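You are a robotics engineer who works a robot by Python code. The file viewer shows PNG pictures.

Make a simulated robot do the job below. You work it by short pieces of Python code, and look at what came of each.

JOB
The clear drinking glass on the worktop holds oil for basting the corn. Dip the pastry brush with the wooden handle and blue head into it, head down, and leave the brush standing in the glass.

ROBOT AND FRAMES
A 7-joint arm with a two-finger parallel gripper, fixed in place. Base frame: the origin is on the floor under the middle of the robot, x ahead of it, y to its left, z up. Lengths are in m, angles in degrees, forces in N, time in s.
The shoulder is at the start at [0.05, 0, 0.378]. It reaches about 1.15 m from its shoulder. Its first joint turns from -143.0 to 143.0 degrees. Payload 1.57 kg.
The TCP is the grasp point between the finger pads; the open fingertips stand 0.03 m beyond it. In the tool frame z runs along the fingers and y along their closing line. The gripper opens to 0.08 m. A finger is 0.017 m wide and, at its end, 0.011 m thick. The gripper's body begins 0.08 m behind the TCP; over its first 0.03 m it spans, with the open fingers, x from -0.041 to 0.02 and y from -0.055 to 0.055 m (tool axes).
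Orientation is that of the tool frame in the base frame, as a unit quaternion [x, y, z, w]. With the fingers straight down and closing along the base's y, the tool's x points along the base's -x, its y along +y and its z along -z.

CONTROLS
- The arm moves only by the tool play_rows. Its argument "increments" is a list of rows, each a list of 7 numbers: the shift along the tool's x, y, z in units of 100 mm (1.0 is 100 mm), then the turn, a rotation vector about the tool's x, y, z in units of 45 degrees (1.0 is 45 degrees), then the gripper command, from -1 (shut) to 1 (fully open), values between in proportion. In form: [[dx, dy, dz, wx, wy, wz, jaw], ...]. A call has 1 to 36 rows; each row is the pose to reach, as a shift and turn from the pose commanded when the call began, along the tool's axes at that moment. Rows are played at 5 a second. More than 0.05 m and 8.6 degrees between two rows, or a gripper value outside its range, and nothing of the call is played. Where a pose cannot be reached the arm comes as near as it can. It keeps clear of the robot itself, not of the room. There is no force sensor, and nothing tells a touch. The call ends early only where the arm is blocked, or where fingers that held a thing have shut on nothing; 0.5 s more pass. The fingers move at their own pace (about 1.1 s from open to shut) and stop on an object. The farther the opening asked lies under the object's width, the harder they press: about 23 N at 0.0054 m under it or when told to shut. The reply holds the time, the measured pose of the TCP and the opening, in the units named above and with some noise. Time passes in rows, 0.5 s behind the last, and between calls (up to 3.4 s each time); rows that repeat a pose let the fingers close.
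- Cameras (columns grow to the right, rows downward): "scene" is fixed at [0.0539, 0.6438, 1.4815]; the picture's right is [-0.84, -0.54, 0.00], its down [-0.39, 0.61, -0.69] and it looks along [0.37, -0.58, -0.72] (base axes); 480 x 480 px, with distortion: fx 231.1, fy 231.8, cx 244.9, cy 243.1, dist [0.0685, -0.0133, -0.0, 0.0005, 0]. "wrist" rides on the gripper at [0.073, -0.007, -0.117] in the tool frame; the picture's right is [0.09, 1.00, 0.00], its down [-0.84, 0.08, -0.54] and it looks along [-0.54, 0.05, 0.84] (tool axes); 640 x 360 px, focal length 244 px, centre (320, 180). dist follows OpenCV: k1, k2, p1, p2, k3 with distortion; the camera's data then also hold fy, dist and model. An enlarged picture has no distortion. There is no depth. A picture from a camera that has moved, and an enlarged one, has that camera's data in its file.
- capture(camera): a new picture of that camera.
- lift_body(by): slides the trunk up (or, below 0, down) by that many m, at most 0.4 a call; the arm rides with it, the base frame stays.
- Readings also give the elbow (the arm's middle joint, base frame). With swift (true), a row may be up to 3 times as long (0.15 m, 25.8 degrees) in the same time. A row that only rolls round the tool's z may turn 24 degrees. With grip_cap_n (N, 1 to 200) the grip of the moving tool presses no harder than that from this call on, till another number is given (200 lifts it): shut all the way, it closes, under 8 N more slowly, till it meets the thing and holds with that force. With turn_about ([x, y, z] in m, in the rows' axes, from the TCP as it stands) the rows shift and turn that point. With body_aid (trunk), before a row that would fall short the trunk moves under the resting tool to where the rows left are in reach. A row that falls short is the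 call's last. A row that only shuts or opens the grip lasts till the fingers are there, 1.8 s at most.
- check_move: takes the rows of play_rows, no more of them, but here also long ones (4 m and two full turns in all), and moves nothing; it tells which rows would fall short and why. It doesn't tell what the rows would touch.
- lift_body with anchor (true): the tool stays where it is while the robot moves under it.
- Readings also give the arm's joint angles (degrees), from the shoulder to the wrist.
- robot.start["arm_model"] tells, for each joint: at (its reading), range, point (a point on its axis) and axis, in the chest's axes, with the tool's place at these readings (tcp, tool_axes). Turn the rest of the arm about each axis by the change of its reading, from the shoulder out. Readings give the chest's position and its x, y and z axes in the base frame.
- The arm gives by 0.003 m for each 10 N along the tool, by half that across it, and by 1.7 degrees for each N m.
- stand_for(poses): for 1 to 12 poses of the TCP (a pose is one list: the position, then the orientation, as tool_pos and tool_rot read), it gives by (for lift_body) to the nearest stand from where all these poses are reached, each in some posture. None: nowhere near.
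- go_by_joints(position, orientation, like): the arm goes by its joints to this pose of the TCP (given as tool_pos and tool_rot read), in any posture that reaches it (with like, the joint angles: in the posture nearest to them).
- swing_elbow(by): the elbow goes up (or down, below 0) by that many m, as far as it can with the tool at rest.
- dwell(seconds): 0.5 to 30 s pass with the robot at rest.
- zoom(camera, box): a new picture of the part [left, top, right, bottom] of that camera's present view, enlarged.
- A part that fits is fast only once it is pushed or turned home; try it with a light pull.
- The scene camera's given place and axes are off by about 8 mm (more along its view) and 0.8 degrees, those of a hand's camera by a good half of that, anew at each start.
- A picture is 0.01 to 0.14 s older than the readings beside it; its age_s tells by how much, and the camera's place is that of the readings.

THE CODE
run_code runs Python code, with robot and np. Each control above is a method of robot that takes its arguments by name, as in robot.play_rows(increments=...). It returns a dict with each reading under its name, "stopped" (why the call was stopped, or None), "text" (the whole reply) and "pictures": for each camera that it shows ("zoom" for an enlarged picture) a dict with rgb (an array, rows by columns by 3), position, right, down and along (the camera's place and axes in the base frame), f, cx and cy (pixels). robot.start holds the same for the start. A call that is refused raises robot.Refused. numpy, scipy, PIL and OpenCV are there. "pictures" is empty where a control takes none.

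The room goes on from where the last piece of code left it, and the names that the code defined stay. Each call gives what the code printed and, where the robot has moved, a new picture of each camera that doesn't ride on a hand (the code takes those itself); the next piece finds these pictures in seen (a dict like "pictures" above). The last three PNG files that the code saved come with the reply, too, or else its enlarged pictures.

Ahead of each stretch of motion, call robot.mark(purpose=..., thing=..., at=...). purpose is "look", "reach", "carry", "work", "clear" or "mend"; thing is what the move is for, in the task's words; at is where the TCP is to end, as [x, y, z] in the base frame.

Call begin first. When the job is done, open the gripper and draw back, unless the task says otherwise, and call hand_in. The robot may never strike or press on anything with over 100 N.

Request:
begin()

```text
The code runs in /workdir/runs/start0.
time_s: 0.0
tool_pos: [0.5298, 0.0827, 0.736]
tool_rot: [0.0, 1.0, -0.001, -0.001]
opening: 0.0801
joint angles: [-24.3, 6.9, 6.9, 10.1, -14.6, 39.2, 12.5]
elbow: [0.2982, 0.0314, 0.9584]
trunk travel left (down, up): [-0.098, 0.112]
chest position: [0.0004, 0.0004, 0.4625]
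chest axes: [[1.0, 0.0, -0.0014], [0.0, 1.0, -0.0013], [0.0014, 0.0013, 1.0]]
at 0 s; pictures: scene
```

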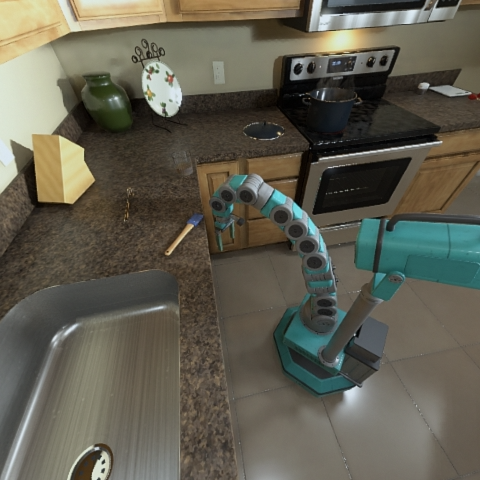

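```python
import json
print({k:v for k,v in robot.start.items() if k not in ('pictures',)})
from PIL import Image
def save(p,name): Image.fromarray(p['rgb']).save(name)
for k,p in robot.start['pictures'].items(): print(k,{a:b for a,b in p.items() if a!='rgb'})
z1=robot.zoom(camera='scene',box=[110,130,250,270])['pictures']['zoom']
z2=robot.zoom(camera='scene',box=[145,125,225,205])['pictures']['zoom']
w=robot.capture(camera='wrist')['pictures']['wrist']
save(z1,'z1.png');save(z2,'z2.png');save(w,'w.png')
print({a:b for a,b in z1.items() if a!='rgb'},z1['rgb'].shape)
print({a:b for a,b in w.items() if a!='rgb'})
```

```text
{'stopped': None, 'text': 'time_s: 0.0\ntool_pos: [0.5298, 0.0827, 0.736]\ntool_rot: [0.0, 1.0, -0.001, -0.001]\nopening: 0.0801\njoint angles: [-24.3, 6.9, 6.9, 10.1, -14.6, 39.2, 12.5]\nelbow: [0.2982, 0.0314, 0.9584]\ntrunk travel left (down, up): [-0.098, 0.112]\nchest position: [0.0004, 0.0004, 0.4625]\nchest axes: [[1.0, 0.0, -0.0014], [0.0, 1.0, -0.0013], [0.0014, 0.0013, 1.0]]', 'time_s': 0.0, 'tool_pos': [0.5298, 0.0827, 0.736], 'tool_rot': [0.0, 1.0, -0.001, -0.001], 'opening': 0.0801, 'joint angles': [-24.3, 6.9, 6.9, 10.1, -14.6, 39.2, 12.5], 'elbow': [0.2982, 0.0314, 0.9584], 'trunk travel left (down, up)': [-0.098, 0.112], 'chest position': [0.0004, 0.0004, 0.4625], 'chest axes': [[1.0, 0.0, -0.0014], [0.0, 1.0, -0.0013], [0.0014, 0.0013, 1.0]], 'arm_model': {'at': [-24.32, 6.87, 6.92, 10.11, -14.63, 39.21, 12.45], 'range': [[-141.0, 141.0], [-24.0, 37.0], [-36.0, 36.0], [-17.0, 37.0], [-164.0, 164.0], [-39.0, 39.0], [-172.0, 172.0]], 'point': [[0.0495, -0.0005, -0.0847], [0.0726, 0.0098, 0.1418], [0.122, 0.0225, 0.2761], [0.2964, 0.0296, 0.4979], [0.3586, 0.0433, 0.5314], [0.5266, 0.0805, 0.4907], [0.5266, 0.0806, 0.4307]], 'axis': [[0.0014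, 0.0013, -1.0], [-1.2357, 2.7337, 0.0018], [1.7068, 0.7719, -0.7008], [-1.2937, 3.6767, 0.8992], [0.8646, 0.1905, 0.4649], [-0.6475, 2.9293, 0.0036], [0.0012, 0.0015, -1.0]], 'slides': [False, False, False, False, False, False, False], 'tcp': [0.5268, 0.0808, 0.2757], 'tool_axes': [[-1.0, -0.0002, -0.0012], [-0.0002, 1.0, 0.0015], [0.0012, 0.0015, -1.0]]}}
scene {'position': array([0.0539, 0.6438, 1.4815]), 'right': array([-0.8414, -0.5404,  0.    ]), 'down': array([-0.3896,  0.6066, -0.693 ]), 'along': array([ 0.3745, -0.5831, -0.7209]), 'f': 231.1, 'cx': 244.9, 'cy': 243.1, 'fy': 231.8, 'dist': array([ 0.0685, -0.0133, -0.    ,  0.0005,  0.    ]), 'model': 'radial', 'age_s': 0.095}
wrist {'position': array([0.4556, 0.0765, 0.8545]), 'right': array([-0.0931,  0.9956, -0.0011]), 'down': array([0.8369, 0.0789, 0.5416]), 'along': array([ 0.5393,  0.0495, -0.8406]), 'f': 244.2, 'cx': 320.0, 'cy': 180.0, 'age_s': 0.088}
{'position': array([0.0539, 0.6438, 1.4815]), 'right': array([-0.8414, -0.5404,  0.    ]), 'down': array([-0.3896,  0.6066, -0.693 ]), 'along': array([ 0.3745, -0.5831, -0.7209]), 'f': 804.5, 'cx': 460.9, 'cy': 386.5, 'age_s': 0.095} (480, 480, 3)
{'position': array([0.4556, 0.0765, 0.8545]), 'right': array([-0.0931,  0.9956, -0.0011]), 'down': array([0.8369, 0.0789, 0.5416]), 'along': array([ 0.5393,  0.0495, -0.8406]), 'f': 244.2, 'cx': 320.0, 'cy': 180.0, 'age_s': 0.088}
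at 0 s; pictures: z1.png, z2.png, w.png
```

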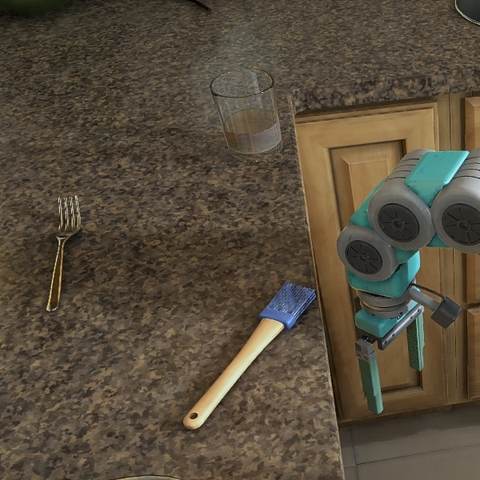

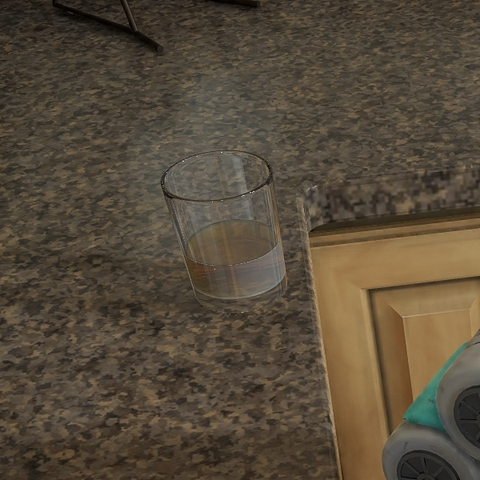

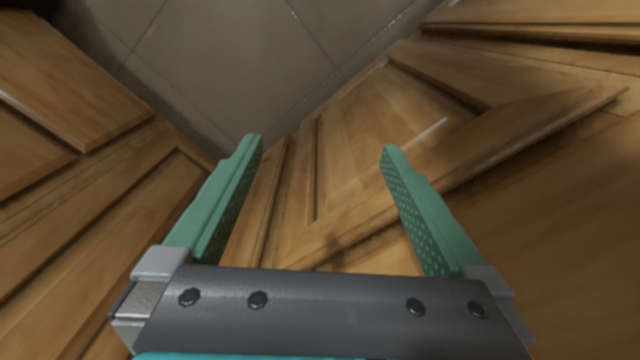

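```python
import cv2
from scipy.spatial.transform import Rotation as Rot
def ray(p,u,v):
    if 'dist' in p and p.get('dist') is not None:
        K=np.array([[p['f'],0,p['cx']],[0,p.get('fy',p['f']),p['cy']],[0,0,1.]])
        x,y=cv2.undistortPoints(np.array([[[u,v]]],float),K,np.array(p['dist']))[0,0]
    else:
        x=(u-p['cx'])/p['f'];y=(v-p['cy'])/p.get('fy',p['f'])
    d=p['along']+x*p['right']+y*p['down']
    return np.array(p['position']),d/np.linalg.norm(d)
def onz(p,u,v,z):
    o,d=ray(p,u,v);return o+d*(z-o[2])/d[2]
def proj(p,X):
    d=np.array(X)-p['position'];c=np.array([d@p['right'],d@p['down'],d@p['along']])
    x,y=c[0]/c[2],c[1]/c[2]
    if p.get('dist') is not None:
        k=p['dist'];r2=x*x+y*y;s=1+k[0]*r2+k[1]*r2*r2+k[4]*r2**3
        x,y=x*s+2*k[2]*x*y+k[3]*(r2+2*x*x),y*s+k[2]*(r2+2*y*y)+2*k[3]*x*y
    return np.array([p['cx']+p['f']*x,p['cy']+p.get('fy',p['f'])*y])
def tri(obs):
    A=np.zeros((3,3));b=np.zeros(3);R=[ray(*o) for o in obs]
    for o,d in R:
        M=np.eye(3)-np.outer(d,d);A+=M;b+=M@o
    X=np.linalg.solve(A,b)
    return X,[round(float(np.linalg.norm(np.cross(X-o,d))),4) for o,d in R]
np.set_printoptions(precision=4,suppress=True)
for z in (0.88,0.92):
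    print(z)
    for n,uv in dict(hend=(190,425),hole=(194,416),neck=(272,322),tip=(301,288),gb=(254,141),corner=(295,95),edge=(343,470),edge2=(479,70),fork=(52,308)).items(): print(n,onz(z1,*uv,z))
w0=w
z3=robot.zoom(camera='scene',box=[180,140,300,260])['pictures']['zoom']
z4=robot.zoom(camera='scene',box=[145,195,225,275])['pictures']['zoom']
save(z3,'z3.png');save(z4,'z4.png')
Image.fromarray(w0['rgb']).resize((1280,720),Image.BICUBIC).save('w.png')
```

```text
0.88
hend [0.5638 0.347  0.88  ]
hole [0.5692 0.3363 0.88  ]
neck [0.5993 0.1874 0.88  ]
tip [0.6113 0.1237 0.88  ]
gb [ 0.892  -0.0992  0.88  ]
corner [ 0.9363 -0.2415  0.88  ]
edge [0.4009 0.3093 0.88  ]
edge2 [ 0.7367 -0.4752  0.88  ]
fork [0.8275 0.3053 0.88  ]
0.92
hend [0.5299 0.3667 0.92  ]
hole [0.5349 0.3567 0.92  ]
neck [0.563  0.2177 0.92  ]
tip [0.5742 0.1583 0.92  ]
gb [ 0.8362 -0.0498  0.92  ]
corner [ 0.8776 -0.1826  0.92  ]
edge [0.3778 0.3315 0.92  ]
edge2 [ 0.6913 -0.4008  0.92  ]
fork [0.776  0.3278 0.92  ]
at 0 s; pictures: z3.png, z4.png, w.png
```

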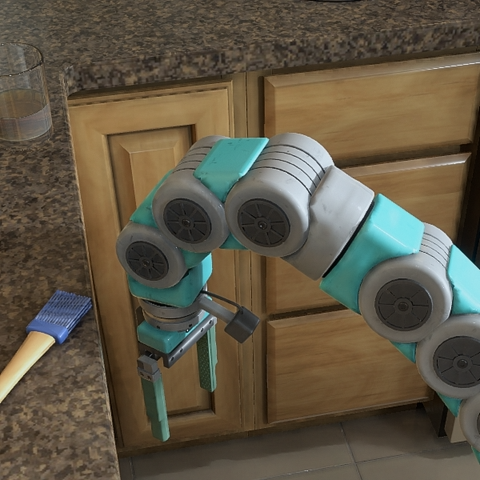

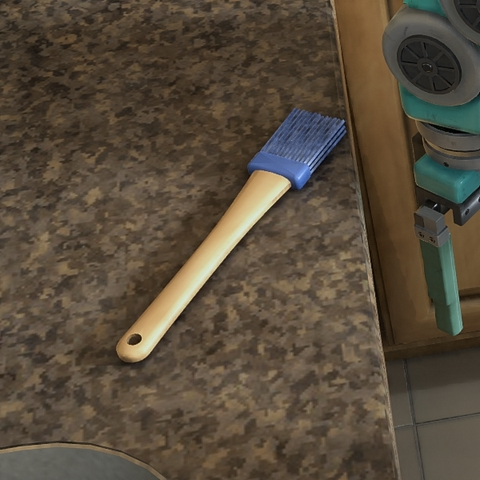

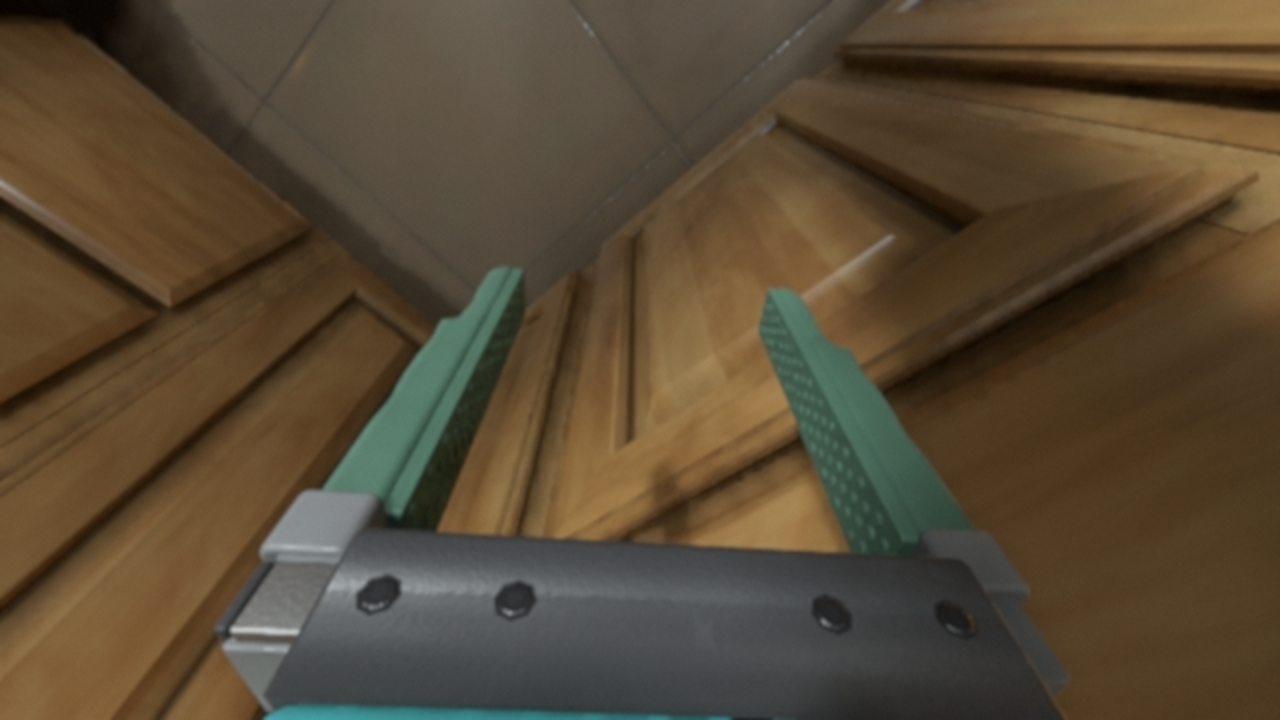

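```python
A,e=tri([(z3,267,424),(w0,305/2,226/2)]);print(A,e)
B,e=tri([(z3,267,321),(w0,171/2,305/2)]);print(B,e)
# plane of drawer fronts
dirv=onz(z1,479,70,.92)-onz(z1,295,95,.92);dirv/=np.linalg.norm(dirv);n=np.cross(dirv,[0,0,1]);print(dirv,n)
def onpl(p,u,v,P,n):
    o,d=ray(p,u,v);return o+d*((P-o)@n)/(d@n)
for uv in [(266,79),(266,70),(266,48)]: print(uv,onpl(z3,*uv,B,n))
am=robot.start['arm_model']
q0=np.array(am['at']);rng=np.array(am['range'])
def fk(q,chest=np.array([0.0004,0.0004,0.4625]),pts=False):
    T=np.eye(4);P=[]
    for i in range(7):
        p=np.array(am['point'][i]);P.append(T[:3,:3]@p+T[:3,3]+chest)
        R=Rot.from_rotvec(np.array(am['axis'][i])*np.radians(q[i]-q0[i])).as_matrix()
        M=np.eye(4);M[:3,:3]=R;M[:3,3]=p-R@p;T=T@M
    pos=T[:3,:3]@np.array(am['tcp'])+T[:3,3]+chest
    R=T[:3,:3]@np.array(am['tool_axes']).T
    return (pos,R,np.array(P)) if pts else (pos,R)
print(fk(q0))
zg=robot.zoom(camera='scene',box=[160,140,206,186])['pictures']['zoom']
Image.fromarray(zg['rgb']).resize((960,960),Image.BICUBIC).save('zg.png')
print(proj(z3,[0.5298,0.0827+.045,0.706]),proj(z3,[0.5298,0.0827-.045,0.706]))
```

```text
[ 0.7045 -0.3787  0.1789] [0.0097, 0.0097]
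[ 1.1262 -1.0687 -0.2634] [0.0074, 0.0074]
[-0.6495 -0.7604  0.    ] [-0.7604  0.6495  0.    ]
(266, 79) [ 1.1317 -1.0623  0.4744]
(266, 70) [ 1.1318 -1.0622  0.4959]
(266, 48) [ 1.1319 -1.062   0.5472]
(array([0.5272, 0.0812, 0.7382]), array([[-1.    , -0.0002,  0.0012],
       [-0.0002,  1.    ,  0.0015],
       [-0.0012,  0.0015, -1.    ]]))
[150.6388 444.8551] [197.3064 396.6678]
at 0 s; pictures: zg.png
```

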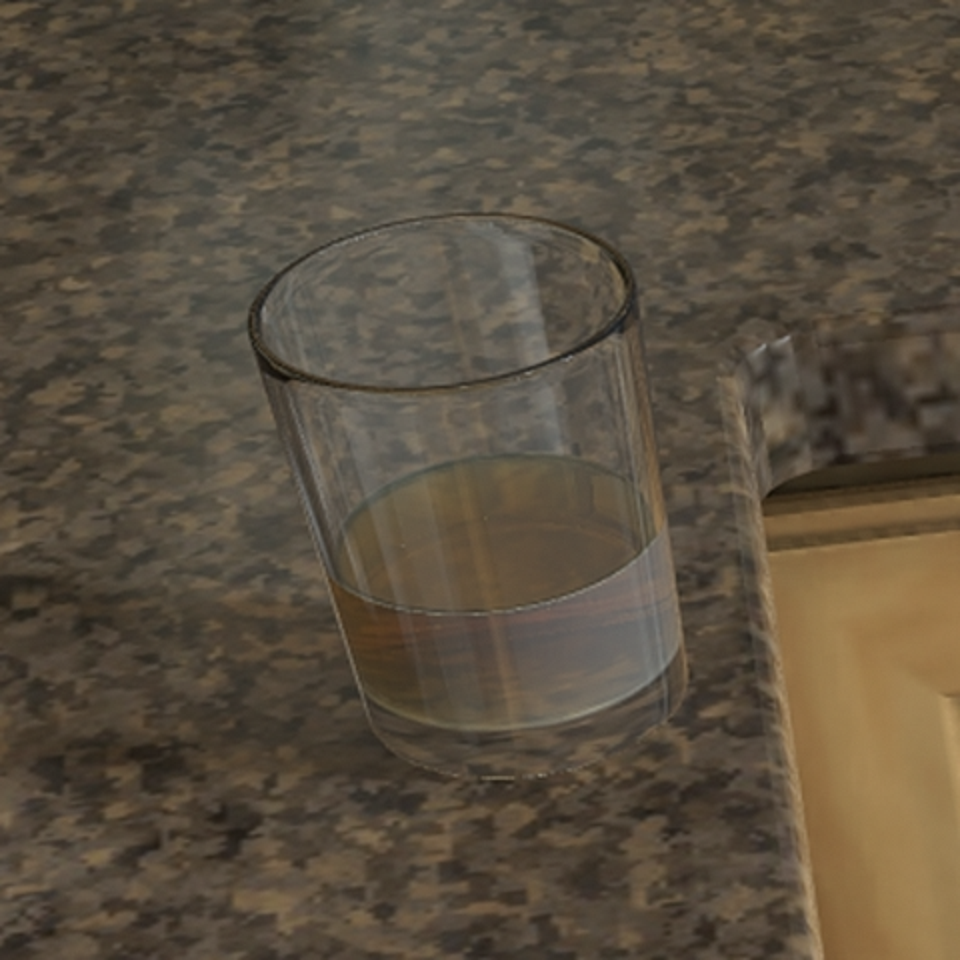

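```python
from scipy.optimize import least_squares
def ik(pos,R,qs,dz=0,w=0.0005):
    ch=np.array([0.0004,0.0004,0.4625+dz])
    def res(q):
        p,r=fk(q,ch);return np.r_[(p-pos)*10,Rot.from_matrix(r@R.T).as_rotvec()*2,w*np.radians(q-qs)]
    s=least_squares(res,np.clip(qs,rng[:,0]+.01,rng[:,1]-.01),bounds=(rng[:,0],rng[:,1]))
    return s.x,np.linalg.norm(s.fun[:3])/10,np.degrees(np.linalg.norm(s.fun[3:6])/2)
def unit(v): v=np.array(v,float);return v/np.linalg.norm(v)
UP=np.array([0,0,1.])
def Rgrasp(h,a):
    a=np.radians(a);z=-np.cos(a)*UP+np.sin(a)*h;x=-(np.cos(a)*h+np.sin(a)*UP)
    return np.c_[x,np.cross(z,x),z]
def Rplace(az,pitch):
    d=np.array([np.cos(np.radians(az)),np.sin(np.radians(az)),0]);a=np.radians(pitch)
    z=np.cos(a)*d-np.sin(a)*UP;x=np.cos(a)*UP+np.sin(a)*d
    return np.c_[x,np.cross(z,x),z]
h=unit([0.21,-0.98,0])
for dz in (0,0.06,0.11):
  print('dz',dz)
  for a in (0,15,30):
    for z in (0.95,1.05):
        q,e1,e2=ik(np.array([0.55,0.31,z]),Rgrasp(h,a),q0+np.array([0,0,0,0,0,0,78]),dz);print(' g',a,z,q.round(0),round(e1,3),round(e2,1))
  for az in (0,30,60,90):
    for z in (1.08,1.2):
        q,e1,e2=ik(np.array([0.85,-0.05,z]),Rplace(az,25),np.array([0,7,0,10,-az,25,150.]),dz);print(' p',az,z,q.round(0),round(e1,3),round(e2,1))
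zf=robot.zoom(camera='scene',box=[200,200,260,260])['pictures']['zoom'];save(zf,'zf.png')
```

```text
dz 0
 g 0 0.95 [-37.   7.   1.   3.  -5.  39. 110.] 0.067 30.0
 g 0 1.05 [-37.   6.   1.   1.  -5.  39. 109.] 0.096 41.0
 g 15 0.95 [-51.   7.   2.   4. -33.  39. 101.] 0.072 32.9
 g 15 1.05 [-51.   7.   0.   1. -36.  39.  95.] 0.103 43.3
 g 30 0.95 [-63.   9.   3.   4. -58.  39.  90.] 0.072 33.9
 g 30 1.05 [-59.   9.  -1.   2. -61.  39.  81.] 0.106 42.7
 p 0 1.08 [ -3.  13.   3.  -5.   1.  25. 172.] 0.09 20.3
 p 0 1.2 [ -3.  11.   3.  -5.   1.  23. 172.] 0.148 30.0
 p 30 1.08 [  3.  13.   6.  -4.  26.  26. 158.] 0.103 25.1
 p 30 1.2 [  2.  12.   5.  -4.  22.  24. 162.] 0.157 34.6
 p 60 1.08 [  7.  14.   9.  -3.  48.  27. 141.] 0.131 35.7
 p 60 1.2 [  4.  12.   8.  -3.  43.  25. 148.] 0.179 45.0
 p 90 1.08 [ 10.  15.   9.  -1.  67.  29. 125.] 0.168 49.0
 p 90 1.2 [  8.  13.  10.  -1.  65.  26. 133.] 0.211 57.9
dz 0.06
 g 0 0.95 [-36.   8.   1.   4.  -4.  39. 110.] 0.052 23.5
 g 0 1.05 [-37.   6.   1.   2.  -5.  39. 110.] 0.078 34.4
 g 15 0.95 [-50.   8.   2.   5. -29.  39. 104.] 0.057 26.6
 g 15 1.05 [-52.   7.   1.   3. -35.  39.  99.] 0.083 37.1
 g 30 0.95 [-61.   9.   3.   5. -53.  39.  96.] 0.057 28.4
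 g 30 1.05 [-62.   9.   2.   3. -60.  39.  86.] 0.084 37.5
 p 0 1.08 [ -3.  14.   4.  -5.   1.  26. 172.] 0.066 15.3
 p 0 1.2 [ -3.  12.   3.  -5.   1.  24. 172.] 0.118 25.2
 p 30 1.08 [  4.  14.   6.  -4.  28.  27. 156.] 0.08 20.3
 p 30 1.2 [  3.  12.   6.  -4.  24.  25. 160.] 0.129 29.9
 p 60 1.08 [  8.  15.   9.  -2.  50.  28. 137.] 0.111 31.2
 p 60 1.2 [  5.  13.   8.  -3.  45.  26. 144.] 0.154 40.4
 p 90 1.08 [ 11.  16.   9.  -0.  67.  30. 121.] 0.15 44.7
 p 90 1.2 [  9.  14.  10.  -1.  66.  27. 129.] 0.188 53.4
dz 0.11
 g 0 0.95 [-36.   9.   1.   5.  -4.  39. 110.] 0.04 18.2
 g 0 1.05 [-37.   7.   1.   3.  -5.  39. 110.] 0.064 28.9
 g 15 0.95 [-48.   9.   2.   5. -26.  39. 106.] 0.046 21.4
 g 15 1.05 [-51.   7.   2.   4. -32.  39. 101.] 0.07 31.8
 g 30 0.95 [-58.  10.   3.   6. -47.  39. 101.] 0.047 23.6
 g 30 1.05 [-63.   9.   3.   4. -58.  39.  91.] 0.069 33.0
 p 0 1.08 [ -3.  14.   4.  -5.   1.  27. 172.] 0.047 11.3
 p 0 1.2 [ -3.  13.   3.  -5.   1.  25. 172.] 0.095 21.1
 p 30 1.08 [  5.  15.   6.  -4.  30.  27. 154.] 0.063 16.4
 p 30 1.2 [  3.  13.   6.  -4.  26.  26. 159.] 0.107 25.9
 p 60 1.08 [  8.  16.   9.  -2.  51.  28. 134.] 0.096 27.5
 p 60 1.2 [  6.  14.   9.  -3.  47.  27. 141.] 0.135 36.5
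 p 90 1.08 [ 12.  16.   9.  -0.  67.  31. 118.] 0.136 41.2
 p 90 1.2 [ 10.  14.  10.  -1.  67.  28. 126.] 0.171 49.7
at 0 s; pictures: zf.png
```

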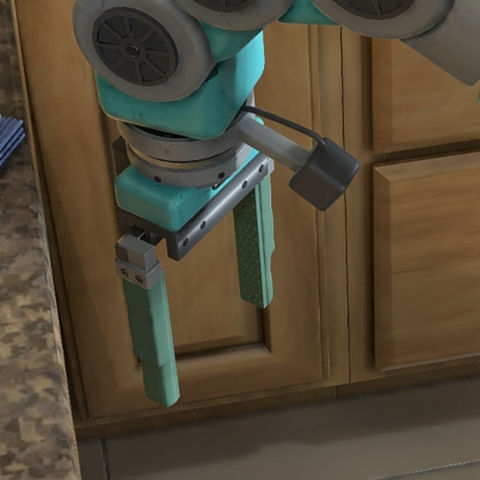

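```python
zw=robot.zoom(camera='wrist',box=[0,0,480,200])['pictures']['zoom'];print(zw['rgb'].shape)
im=(255*(zw['rgb']/255.)**0.6).astype(np.uint8)
Image.fromarray(im).resize((im.shape[1]*2,im.shape[0]*2),Image.BICUBIC).save('zw.png')
import time
def quat(R): return [float(x) for x in Rot.from_matrix(R).as_quat()]
def pose(p,R): return [float(x) for x in p]+quat(R)
for a in (-75,-60,-45,-30,0,30,60,75):
    t=time.time()
    r=robot.stand_for(poses=[pose([0.55,0.31,0.95],Rgrasp(h,a))]);print(a,r['text'],round(time.time()-t,2))
print(r)
```

```text
(360, 640, 3)
-75 by: 0.1 0.06
-60 by: 0.1 0.1
-45 by: None 0.05
-30 by: None 0.05
0 by: None 0.05
30 by: None 0.06
60 by: None 0.05
75 by: None 0.05
{'stopped': None, 'text': 'by: None', 'by': None, 'pictures': {}}
at 0 s; pictures: scene, zw.png
```

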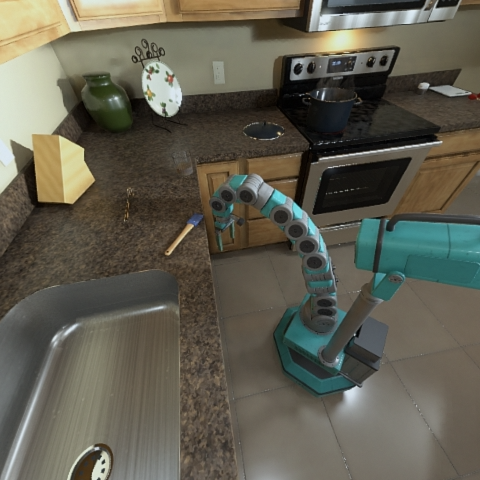

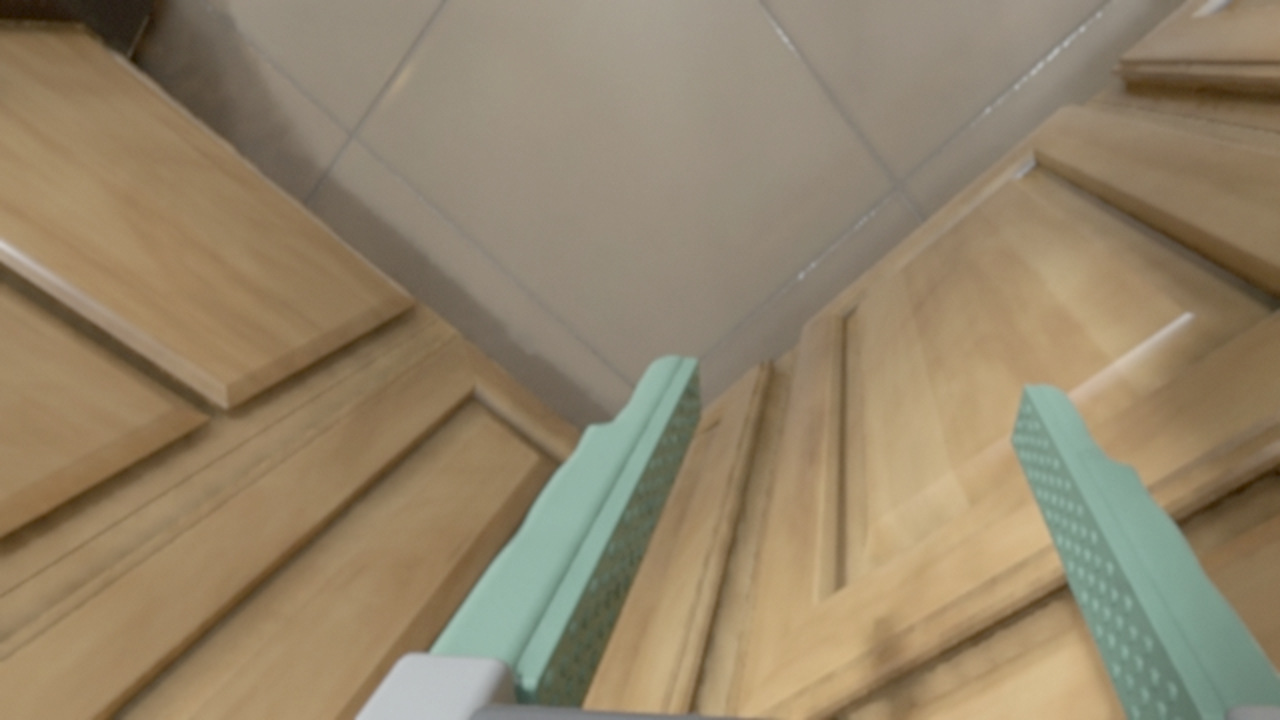

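```python
def ok(p,R):
    return robot.stand_for(poses=[pose(p,R)])['by']
def dirmap(p,azs,pitches):
    print('at',p);print('     ',' '.join('%4d'%a for a in azs))
    for pt in pitches:
        row=[]
        for az in azs:
            b=ok(p,Rplace(az,pt)@Rot.from_euler('z',90,degrees=True).as_matrix());row.append('   .' if b is None else '%4d'%round(b*100))
        print('%4d '%pt,' '.join(row))
t=time.time()
dirmap([0.55,0.31,0.94],range(-90,151,20),range(80,-1,-10))
dirmap([0.85,-0.05,1.07],range(-75,76,15),range(40,-51,-10))
dirmap([0.85,-0.05,1.18],range(-75,76,15),range(30,-61,-10))
print(time.time()-t)
```

```text
at [0.55, 0.31, 0.94]
       -90  -70  -50  -30  -10   10   30   50   70   90  110  130  150
  80     .    .    .    .    .    .    .    .    .    .    .    .    .
  70     .    .    .    .    .    .    .    .    .    .    .    .    .
  60     .    .    .    .   10   10   10   10   10    .    .    .    .
  50     .    .    .   10   10   10   10   10   10   10    .    .    .
  40     .    .    .   10   10   10   10   10   10   10    .    .    .
  30     .    .    .   10   10   10   10   10   10   10   10    .    .
  20     .    .   10   10    0    0    0    0   10   10   10    .    .
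  10     .    .   10   10    .    0    0    0    0   10   10    .    .
   0     .    .   10   10   10    .    0    0    0   10   10   10    .
at [0.85, -0.05, 1.07]
       -75  -60  -45  -30  -15    0   15   30   45   60   75
  40     .    .    .    .    .    .    .    .    .    .    .
  30     .    .    .    .    .    .    .    .    .    .    .
  20     .    .    .    .    .    .    .    .    .    .    .
  10     .    .    .    .   10   10   10    .    .    .    .
   0     .    .    .   10   10   10   10   10    .    .    .
 -10     .    .   10   10   10   10   10   10    .    .    .
 -20     .    .   10   10   10   10   10   10   10    .    .
 -30     .    .   10   10   10   10   10   10   10    .    .
 -40     .   10   10   10   10   10   10   10   10    .    .
 -50     .   10   10   10   10   10   10   10   10    .    .
at [0.85, -0.05, 1.18]
       -75  -60  -45  -30  -15    0   15   30   45   60   75
  30     .    .    .    .    .    .    .    .    .    .    .
  20     .    .    .    .    .    .    .    .    .    .    .
  10     .    .    .    .    .    .    .    .    .    .    .
   0     .    .    .    .    .    .    .    .    .    .    .
 -10     .    .    .    .    .    .    .    .    .    .    .
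 -20     .    .    .   10   10   10   10    .    .    .    .
 -30     .    .    .   10   10   10   10   10    .    .    .
 -40     .    .    .   10   10   10   10   10    .    .    .
 -50     .    .    .   10   10   10   10   10    .    .    .
 -60     .    .    .   10   10   10   10    .    .    .    .
17.1916184425354
at 0 s; pictures: scene
```

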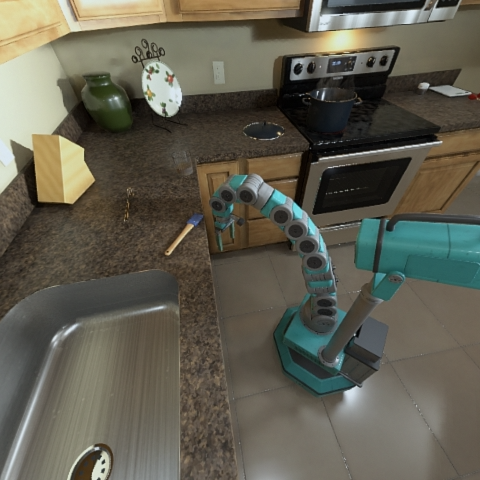

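```python
robot.mark(purpose='reach',thing='pastry brush',at=[0.545,0.31,0.95])
r=robot.lift_body(by=0.111);print(r['text'])
last=r
```

```text
time_s: 1.9
tool_pos: [0.5286, 0.0831, 0.8479]
tool_rot: [0.0, 1.0, -0.001, -0.001]
opening: 0.0801
joint angles: [-25.1, 6.9, 7.3, 10.0, -15.4, 39.3, 12.5]
elbow: [0.2992, 0.0299, 1.0711]
trunk travel left (down, up): [-0.209, 0.001]
chest position: [0.0001, 0.0005, 0.5742]
chest axes: [[1.0, 0.0, -0.0015], [0.0, 1.0, -0.0013], [0.0015, 0.0013, 1.0]]
at 2 s; pictures: scene
```

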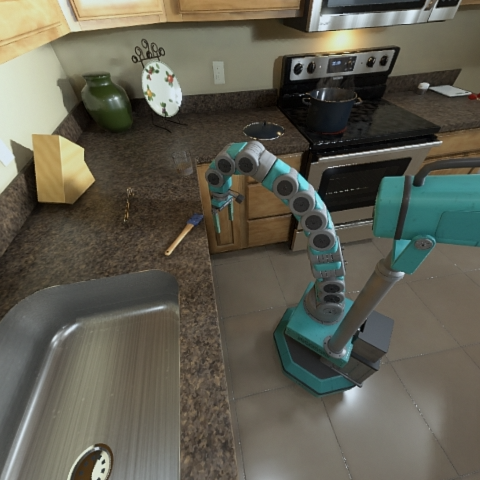

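```python
w1=robot.capture(camera='wrist')['pictures']['wrist']
def big(p,name,s=2,g=1.0):
    im=(255*(p['rgb']/255.)**g).astype(np.uint8)
    Image.fromarray(im).resize((im.shape[1]*s,im.shape[0]*s),Image.BICUBIC).save(name)
big(w1,'w.png')
zf1=robot.zoom(camera='scene',box=[190,180,250,240])['pictures']['zoom'];big(zf1,'zf.png')
zb=robot.zoom(camera='scene',box=[159,208,209,258])['pictures']['zoom'];big(zb,'zb.png')
print(w1['position'])
```

```text
[0.4565 0.076  0.9644]
at 2 s; pictures: w.png, zf.png, zb.png
```

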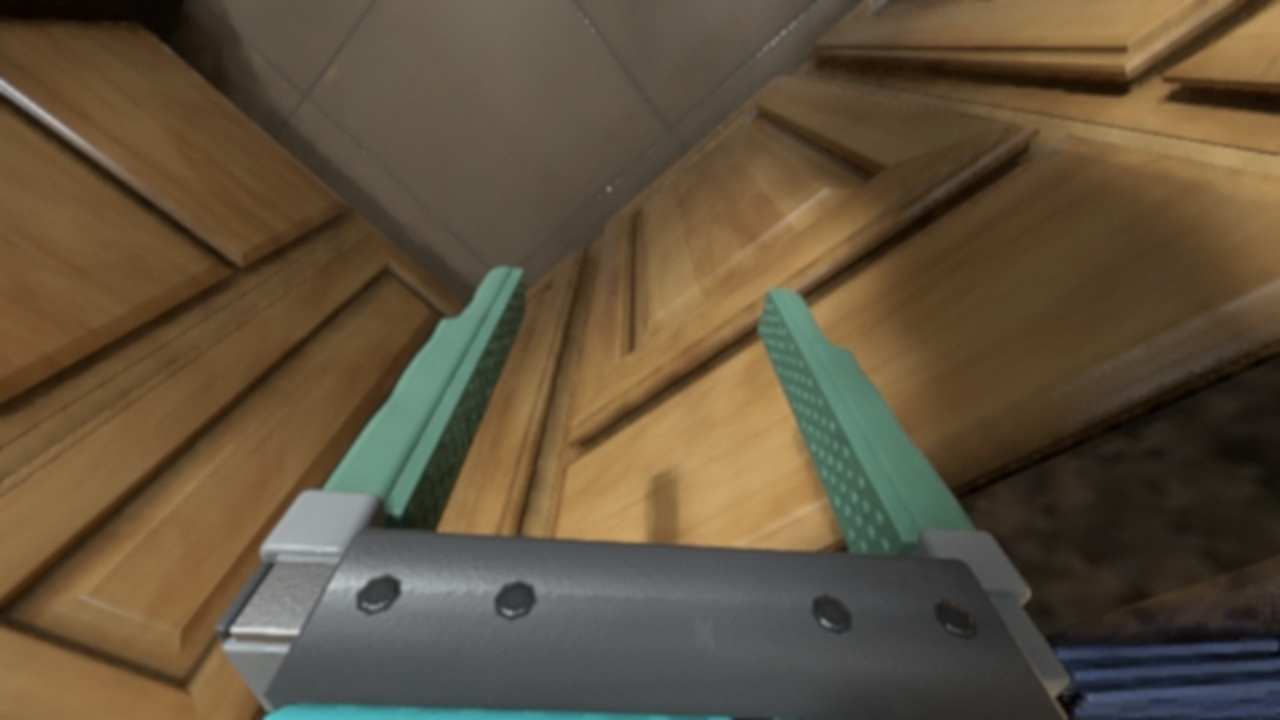

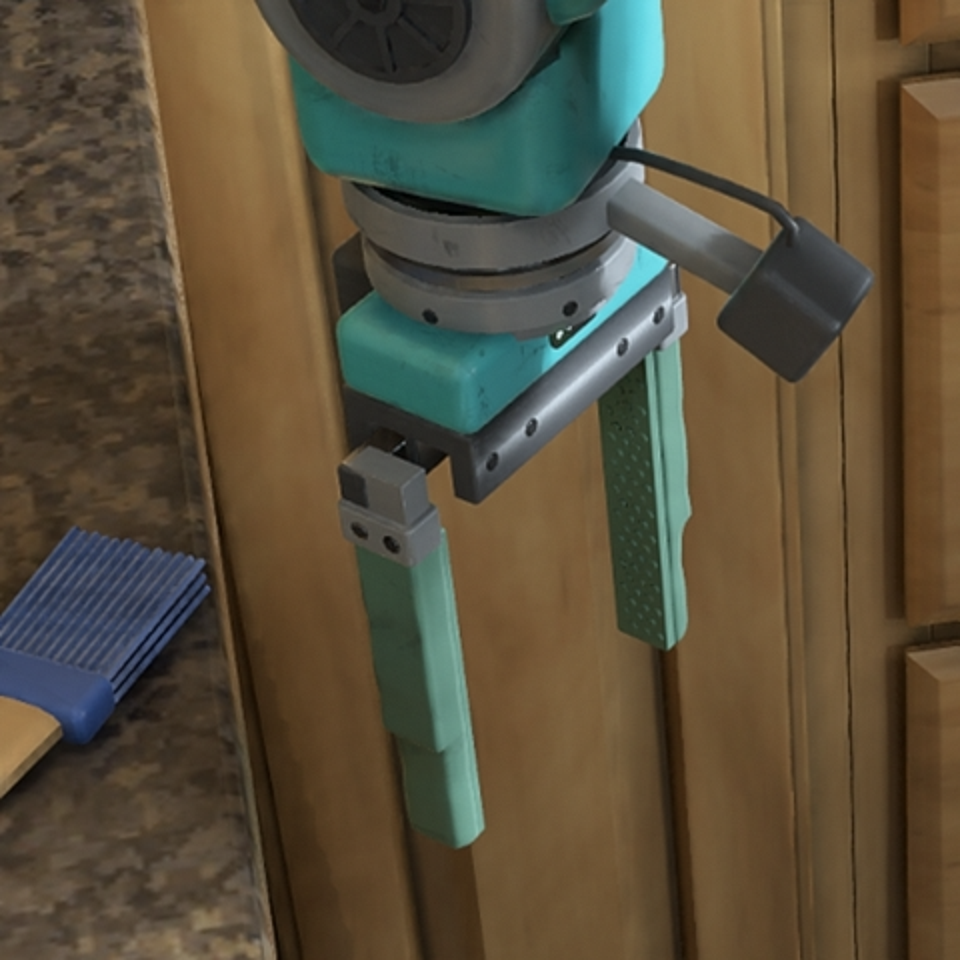

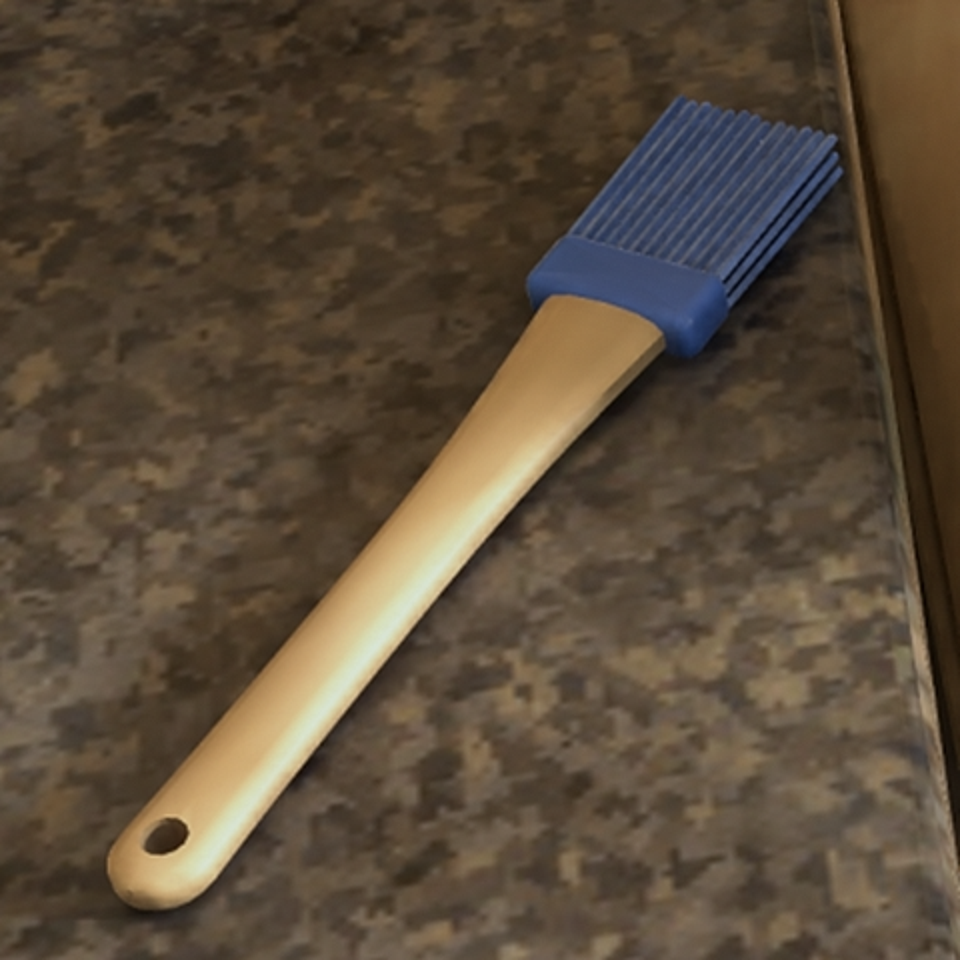

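```python
def T_of(r): return np.array(r['tool_pos']),Rot.from_quat(r['tool_rot']).as_matrix()
def corr(p,x):
    q=dict(p);R=Rot.from_rotvec(x[:3]).as_matrix()
    for k in('right','down','along'): q[k]=R@p[k]
    q['position']=p['position']+x[3:6];return q
p0,R0=T_of(robot.start);p1,R1=T_of(last)
cal=[(zf,p0+R0@[0,.0455,.03],(163,399)),(zf,p0+R0@[0,-.0455,.03],(257,301)),(zf1,p1+R1@[0,.0455,.03],(447/2,829/2)),(zf1,p1+R1@[0,-.0455,.03],(652/2,632/2))]
def res(x): return np.r_[np.concatenate([(proj(corr(p,x),X)-uv)/3 for p,X,uv in cal]),x[:3]/0.01,x[3:]/0.006]
s=least_squares(res,np.zeros(6));xs=s.x;print(xs,s.fun)
C=lambda p:corr(p,xs)
print(tri([(C(zb),838/2,170/2),(w1,1055/2,652/2)]))
print(tri([(C(zb),833/2,138/2),(w1,1075/2,700/2)]))
# cabinet door corner from the two wrist views
print(tri([(w0,1257/2,177/2),(w1,1038/2,132/2)]))
zc=0.92
for n,uv,dz in [('hole',(166,835),.011),('end',(140,895),.006),('tipL',(682,99),.012),('tipR',(833,138),.012),('neckL',(548,297),.01),('neckR',(664,334),.01),('hL',(232,712),.006),('hR',(318,758),.004)]:
    print(n,onz(C(zb),uv[0]/2,uv[1]/2,zc+dz))
E1=onz(C(zb),830/2,0,zc);E2=onz(C(zb),955/2,900/2,zc);print(E1,E2)
ed=unit(E1-E2);en=np.cross(ed,UP);print(ed,en,(p1-E1)@en)
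for uv in [(1100,440),(1200,590),(1200,620)]: print(onpl(w1,uv[0]/2,uv[1]/2,E1,en))
```

```text
[ 0.01   -0.0036  0.0043  0.0009  0.0019 -0.0022] [-0.3262 -0.1925 -0.4948  0.0119  0.4239  0.039   0.2462  0.2406  1.0048
 -0.3575  0.4349  0.1541  0.3175 -0.3695]
(array([0.5554, 0.1712, 0.9137]), [0.0026, 0.0026])
(array([0.5566, 0.1702, 0.9213]), [0.0019, 0.0019])
(array([0.4742, 0.2927, 0.6777]), [0.0003, 0.0003])
hole [0.5272 0.3733 0.931 ]
end [0.5254 0.3825 0.926 ]
tipL [0.5818 0.1842 0.932 ]
tipR [0.5494 0.1776 0.932 ]
neckL [0.5661 0.2396 0.93  ]
neckR [0.5411 0.2357 0.93  ]
hL [0.5426 0.3448 0.926 ]
hR [0.5243 0.3435 0.924 ]
[0.589  0.1341 0.92  ] [0.4157 0.3077 0.92  ]
[ 0.7065 -0.7077  0.    ] [-0.7077 -0.7065  0.    ] 0.0788108042143033
[0.5269 0.1964 0.8739]
[0.533  0.1902 0.9098]
[0.5356 0.1876 0.9143]
at 2 s; pictures: none, as the robot has not moved
```

```python
zc=0.912
rim=[(249,325),(275,275),(350,232),(470,212),(560,224),(620,257),(638,295),(610,337),(520,377),(400,392),(300,381),(262,355)]
base=[(500,779),(440,773),(390,750),(368,722),(570,769),(640,740),(680,708),(688,685)]
def circ(P):
    P=np.array(P)[:,:2];s=least_squares(lambda x:np.linalg.norm(P-x[:2],axis=1)-x[2],np.r_[P.mean(0),.04]);return s.x,np.abs(s.fun).max().round(4)
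print('base',circ([onz(C(zg),u/2,v/2,zc) for u,v in base]))
for H in (.09,.1,.11,.12): print(H,circ([onz(C(zg),u/2,v/2,zc+H) for u,v in rim]))
hole=onz(C(zb),83,417.5,zc+.011);tip=(onz(C(zb),341,49.5,zc+.012)+onz(C(zb),416.5,69,zc+.012))/2
h=unit((tip-hole)*[1,1,0]);print(hole,tip,h,np.linalg.norm(tip-hole))
def Rg(h,a,lean=0,yaw=0):
    hh=Rot.from_euler('z',yaw,degrees=True).apply(h)
    return Rot.from_rotvec(hh*np.radians(lean)).as_matrix()@Rgrasp(hh,-a)
print(Rg(h,30,10)[:,2])
def rows_for(poses,jaws,base):
    p,R=base;out=[]
    if np.isscalar(jaws): jaws=[jaws]*len(poses)
    for (P,Q),j in zip(poses,jaws):
        out.append([float(x) for x in np.r_[R.T@(P-p)*10,np.degrees(Rot.from_matrix(R.T@Q).as_rotvec())/45,j]])
    return out
cmd=(p1,R1)
for Lg in (0.16,0.18):
  G=tip-h*Lg;G[2]=zc+.006
  for lean,yaw in[(0,0),(5,0),(10,0),(0,-10),(5,-10),(5,-20)]:
    o=[]
    for up in (0,0.02):
      for a in range(16,70,2):
        R=Rg(h,a,lean,yaw)
        if ok(G-R[:,2]*.028+UP*up,R) is not None: break
      o.append(a)
    print(Lg,lean,yaw,o)
```

```text
base (array([ 0.8305, -0.0293,  0.0356]), np.float64(0.0007))
0.09 (array([ 0.833 , -0.0313,  0.0408]), np.float64(0.0012))
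0.1 (array([ 0.8167, -0.0171,  0.0399]), np.float64(0.0012))
0.11 (array([ 0.8004, -0.0029,  0.0391]), np.float64(0.0011))
0.12 (array([0.7841, 0.0113, 0.0382]), np.float64(0.0011))
[0.5341 0.3694 0.923 ] [0.5731 0.1741 0.924 ] [ 0.1957 -0.9807  0.    ] 0.1991186075015788
[ 0.0496  0.5198 -0.8529]
0.16 0 0 [44, 48]
0.16 5 0 [38, 42]
0.16 10 0 [28, 34]
0.16 0 -10 [36, 38]
0.16 5 -10 [30, 34]
0.16 5 -20 [26, 30]
0.18 0 0 [42, 46]
0.18 5 0 [36, 42]
0.18 10 0 [30, 34]
0.18 0 -10 [34, 38]
0.18 5 -10 [30, 34]
0.18 5 -20 [26, 30]
at 2 s; pictures: scene
```

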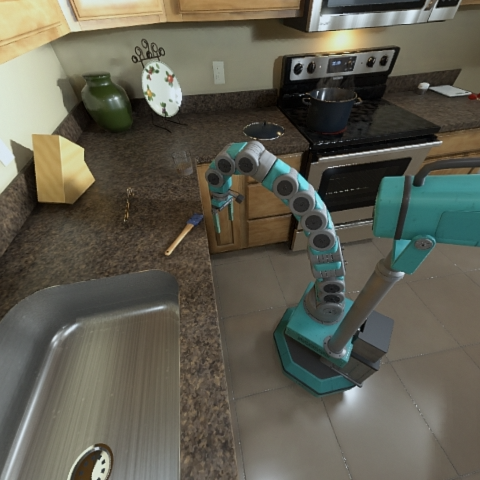

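```python
from scipy.interpolate import CubicSpline
from scipy.spatial.transform import RotationSpline
def path(keys,vmax=0.03,wmax=6.5,nmin=3):
    P=np.array([k[0] for k in keys]);Rs=Rot.from_matrix([k[1] for k in keys])
    d=[max(np.linalg.norm(P[i+1]-P[i])/vmax,np.degrees((Rs[i+1]*Rs[i].inv()).magnitude())/wmax) for i in range(len(P)-1)]
    t=np.r_[0,np.cumsum(d)]
    cs=CubicSpline(t,P,bc_type='natural');rs=RotationSpline(t,Rs)
    tt=np.linspace(0,t[-1],600);pp=cs(tt);rr=rs(tt)
    ds=np.maximum(np.linalg.norm(np.diff(pp,axis=0),axis=1)/vmax,np.degrees((rr[1:]*rr[:-1].inv()).magnitude())/wmax)
    S=np.r_[0,np.cumsum(ds)];n=max(nmin,int(np.ceil(S[-1]+2)))
    v=np.minimum(1,np.minimum(np.arange(1,n+1),np.arange(n,0,-1))/3.);u=np.cumsum(v)/v.sum()*S[-1]
    ti=np.interp(u,S,tt)
    return [(cs(x),rs(x).as_matrix()) for x in ti]
def hand_pts(op):
    f=[[x,s*(op/2+t),z] for x in(-.0085,.0085) for s in(-1,1) for t in(0,.012) for z in np.linspace(-.08,.03,12)]
    b=[[x,y,z] for x in(-.041,-.02,0,.02) for y in np.linspace(-.055,.055,12) for z in(-.08,-.09,-.10,-.11)]
    c=[[.073+x,-.007+y,-.125+z] for x in(-.02,.025) for y in(-.02,.02) for z in(-.02,.02)]
    wr=[[r*np.cos(t),r*np.sin(t),z] for t in np.linspace(0,6.28,24) for r,z in((.045,-.125),(.055,-.15),(.06,-.18),(.06,-.215))]
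    return np.array(f+b+c+wr)
def counter_clear(P,R,op=.08,top=zc):
    X=P+hand_pts(op)@R.T
    a=(X-E1)@en;b=X[:,2]-top
    return np.where((a>0)&(b>0),np.hypot(a,b),np.maximum(a,b)).min()
G=tip-h*0.18;G[2]=zc+.0055
Rpre=Rg(h,48,0,-6);Ppre=G-Rg(h,40,0,-6)@[-.004,0,.026]+UP*.04+h*.025
keys=[cmd,(np.array([0.505,0.105,0.925]),Rplace(55,62)@Rot.from_euler('z',-75,degrees=True).as_matrix()),(np.array([0.515,0.19,0.985]),Rplace(78,45)@Rot.from_euler('z',-25,degrees=True).as_matrix()),(Ppre,Rpre)]
pa=path(keys)
jaws=np.interp(np.arange(len(pa)),[0,len(pa)*.3,len(pa)*.8],[1,1,.125])
rows=rows_for(pa,jaws,cmd)
print(len(rows),robot.check_move(increments=rows)['text'])
q=np.array(last['joint angles'])
for P,R in pa:
    q,e1,e2=ik(P,R,q,.111,w=.02);print(P,R[:,2],round(counter_clear(P,R,top=zc+.013),3),q.round(0),round(e2,1))
```

```text
22 every row is in reach
[0.5275 0.0831 0.8502] [ 0.0021  0.0159 -0.9999] 0.014 [-18.   7.   4.  10.  -7.  39.  14.] 0.1
[0.5252 0.0831 0.8548] [ 0.0148  0.0505 -0.9986] 0.021 [-18.   7.   4.  10.  -6.  39.  17.] 0.0
[0.5219 0.0833 0.8617] [ 0.0429  0.0987 -0.9942] 0.033 [-18.   6.   5.  11.  -5.  38.  22.] 0.0
[0.5187 0.0838 0.8687] [ 0.0786  0.1424 -0.9867] 0.032 [-17.   6.   6.  11.  -4.  37.  28.] 0.0
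[0.5157 0.0847 0.876 ] [ 0.1182  0.182  -0.9762] 0.031 [-17.   5.   6.  12.  -3.  36.  33.] 0.0
[0.5129 0.0863 0.8837] [ 0.1585  0.2186 -0.9629] 0.03 [-16.   4.   6.  12.  -2.  35.  38.] 0.0
[0.5104 0.0888 0.8921] [ 0.1966  0.2535 -0.9471] 0.028 [-16.   4.   7.  13.  -1.  34.  44.] 0.0
[0.5083 0.0922 0.9012] [ 0.2293  0.2888 -0.9295] 0.027 [-16.   3.   7.  13.   0.  34.  49.] 0.0
[0.5065 0.0969 0.911 ] [ 0.2537  0.3268 -0.9104] 0.025 [-15.   3.   7.  13.   2.  33.  54.] 0.0
[0.5053 0.1028 0.9215] [ 0.2673  0.3695 -0.89  ] 0.021 [-15.   3.   7.  13.   4.  33.  60.] 0.0
[0.5046 0.1099 0.9324] [ 0.2697  0.4175 -0.8677] 0.018 [-15.   3.   8.  13.   6.  34.  65.] 0.0
[0.5045 0.1182 0.9432] [ 0.2631  0.4691 -0.843 ] 0.02 [-16.   3.   9.  12.   8.  34.  71.] 0.0
[0.505  0.128  0.9539] [ 0.2501  0.5219 -0.8155] 0.026 [-16.   3.   9.  12.  10.  34.  76.] 0.0
[0.5063 0.14   0.9641] [ 0.2315  0.5742 -0.7853] 0.03 [-17.   3.  10.  11.  12.  35.  82.] 0.0
[0.5084 0.1551 0.9735] [ 0.2067  0.6242 -0.7535] 0.037 [-18.   3.  11.  11.  15.  35.  88.] 0.0
[0.512  0.1751 0.9815] [ 0.1728  0.6696 -0.7223] 0.043 [-20.   4.  11.  10.  18.  36.  94.] 0.0
[0.5175 0.2018 0.9865] [ 0.1262  0.7035 -0.6994] 0.03 [-22.   5.  11.   9.  21.  36. 101.] 0.0
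[0.5239 0.2296 0.9874] [ 0.076   0.7196 -0.6903] 0.026 [-24.   6.  11.   7.  24.  37. 107.] 0.0
[0.5305 0.2573 0.9859] [ 0.0256  0.7273 -0.6858] 0.028 [-27.   8.  11.   5.  27.  39. 113.] 0.0
[0.5372 0.285  0.9832] [-0.0232  0.7327 -0.6802] 0.028 [ -8.  10.   2.   4.  52.  39. 122.] 0.3
[0.5417 0.3033 0.9811] [-0.0539  0.7371 -0.6736] 0.029 [ -9.  11.   1.   3.  54.  39. 126.] 1.3
[0.544  0.3125 0.98  ] [-0.0685  0.74   -0.6691] 0.029 [-11.  12.   2.   2.  53.  39. 128.] 1.8
at 2 s; pictures: scene
```

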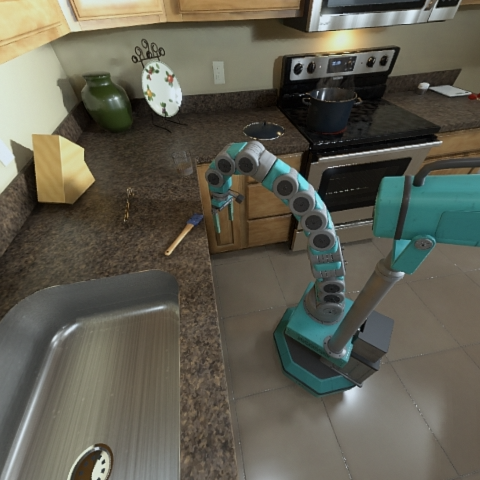

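```python
keys[1]=(np.array([0.495,0.095,0.927]),keys[1][1])
pa=path(keys)
jaws=np.interp(np.arange(len(pa)),[0,len(pa)*.3,len(pa)*.8],[1,1,.125])
def play(pa,jaws,**kw):
    global cmd,last
    rows=rows_for(pa,jaws,cmd)
    c=robot.check_move(increments=rows)['text']
    if 'every row is in reach' not in c: print('NOT PLAYED',c);return None
    last=robot.play_rows(increments=rows,**kw);cmd=pa[-1]
    P,R=T_of(last);print(last['text'],'\nstopped',last['stopped'],'err',P-cmd[0],np.degrees(Rot.from_matrix(R@cmd[1].T).as_rotvec()))
    return last
r=play(pa,jaws)
w2=robot.capture(camera='wrist')['pictures']['wrist'];big(w2,'w.png')
zs2=robot.zoom(camera='scene',box=[140,185,230,275])['pictures']['zoom'];big(zs2,'zs.png')
```

```text
time_s: 7.6
tool_pos: [0.5433, 0.3123, 0.9813]
tool_rot: [0.617, 0.674, 0.274, -0.3]
opening: 0.044
joint angles: [-26.2, 11.9, 8.9, 2.4, 38.0, 39.3, 122.1]
elbow: [0.3649, 0.0444, 1.0378]
joints allow a turn about the tool's z of: [50.0, -290.0]
trunk travel left (down, up): [-0.209, 0.001]
chest position: [0.0003, 0.0007, 0.5744]
chest axes: [[1.0, 0.0, -0.0019], [0.0, 1.0, -0.0017], [0.0019, 0.0017, 1.0]] 
stopped None err [-0.0007 -0.0002  0.0013] [-0.0606  0.0433 -0.2076]
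at 8 s; pictures: scene, w.png, zs.png
```

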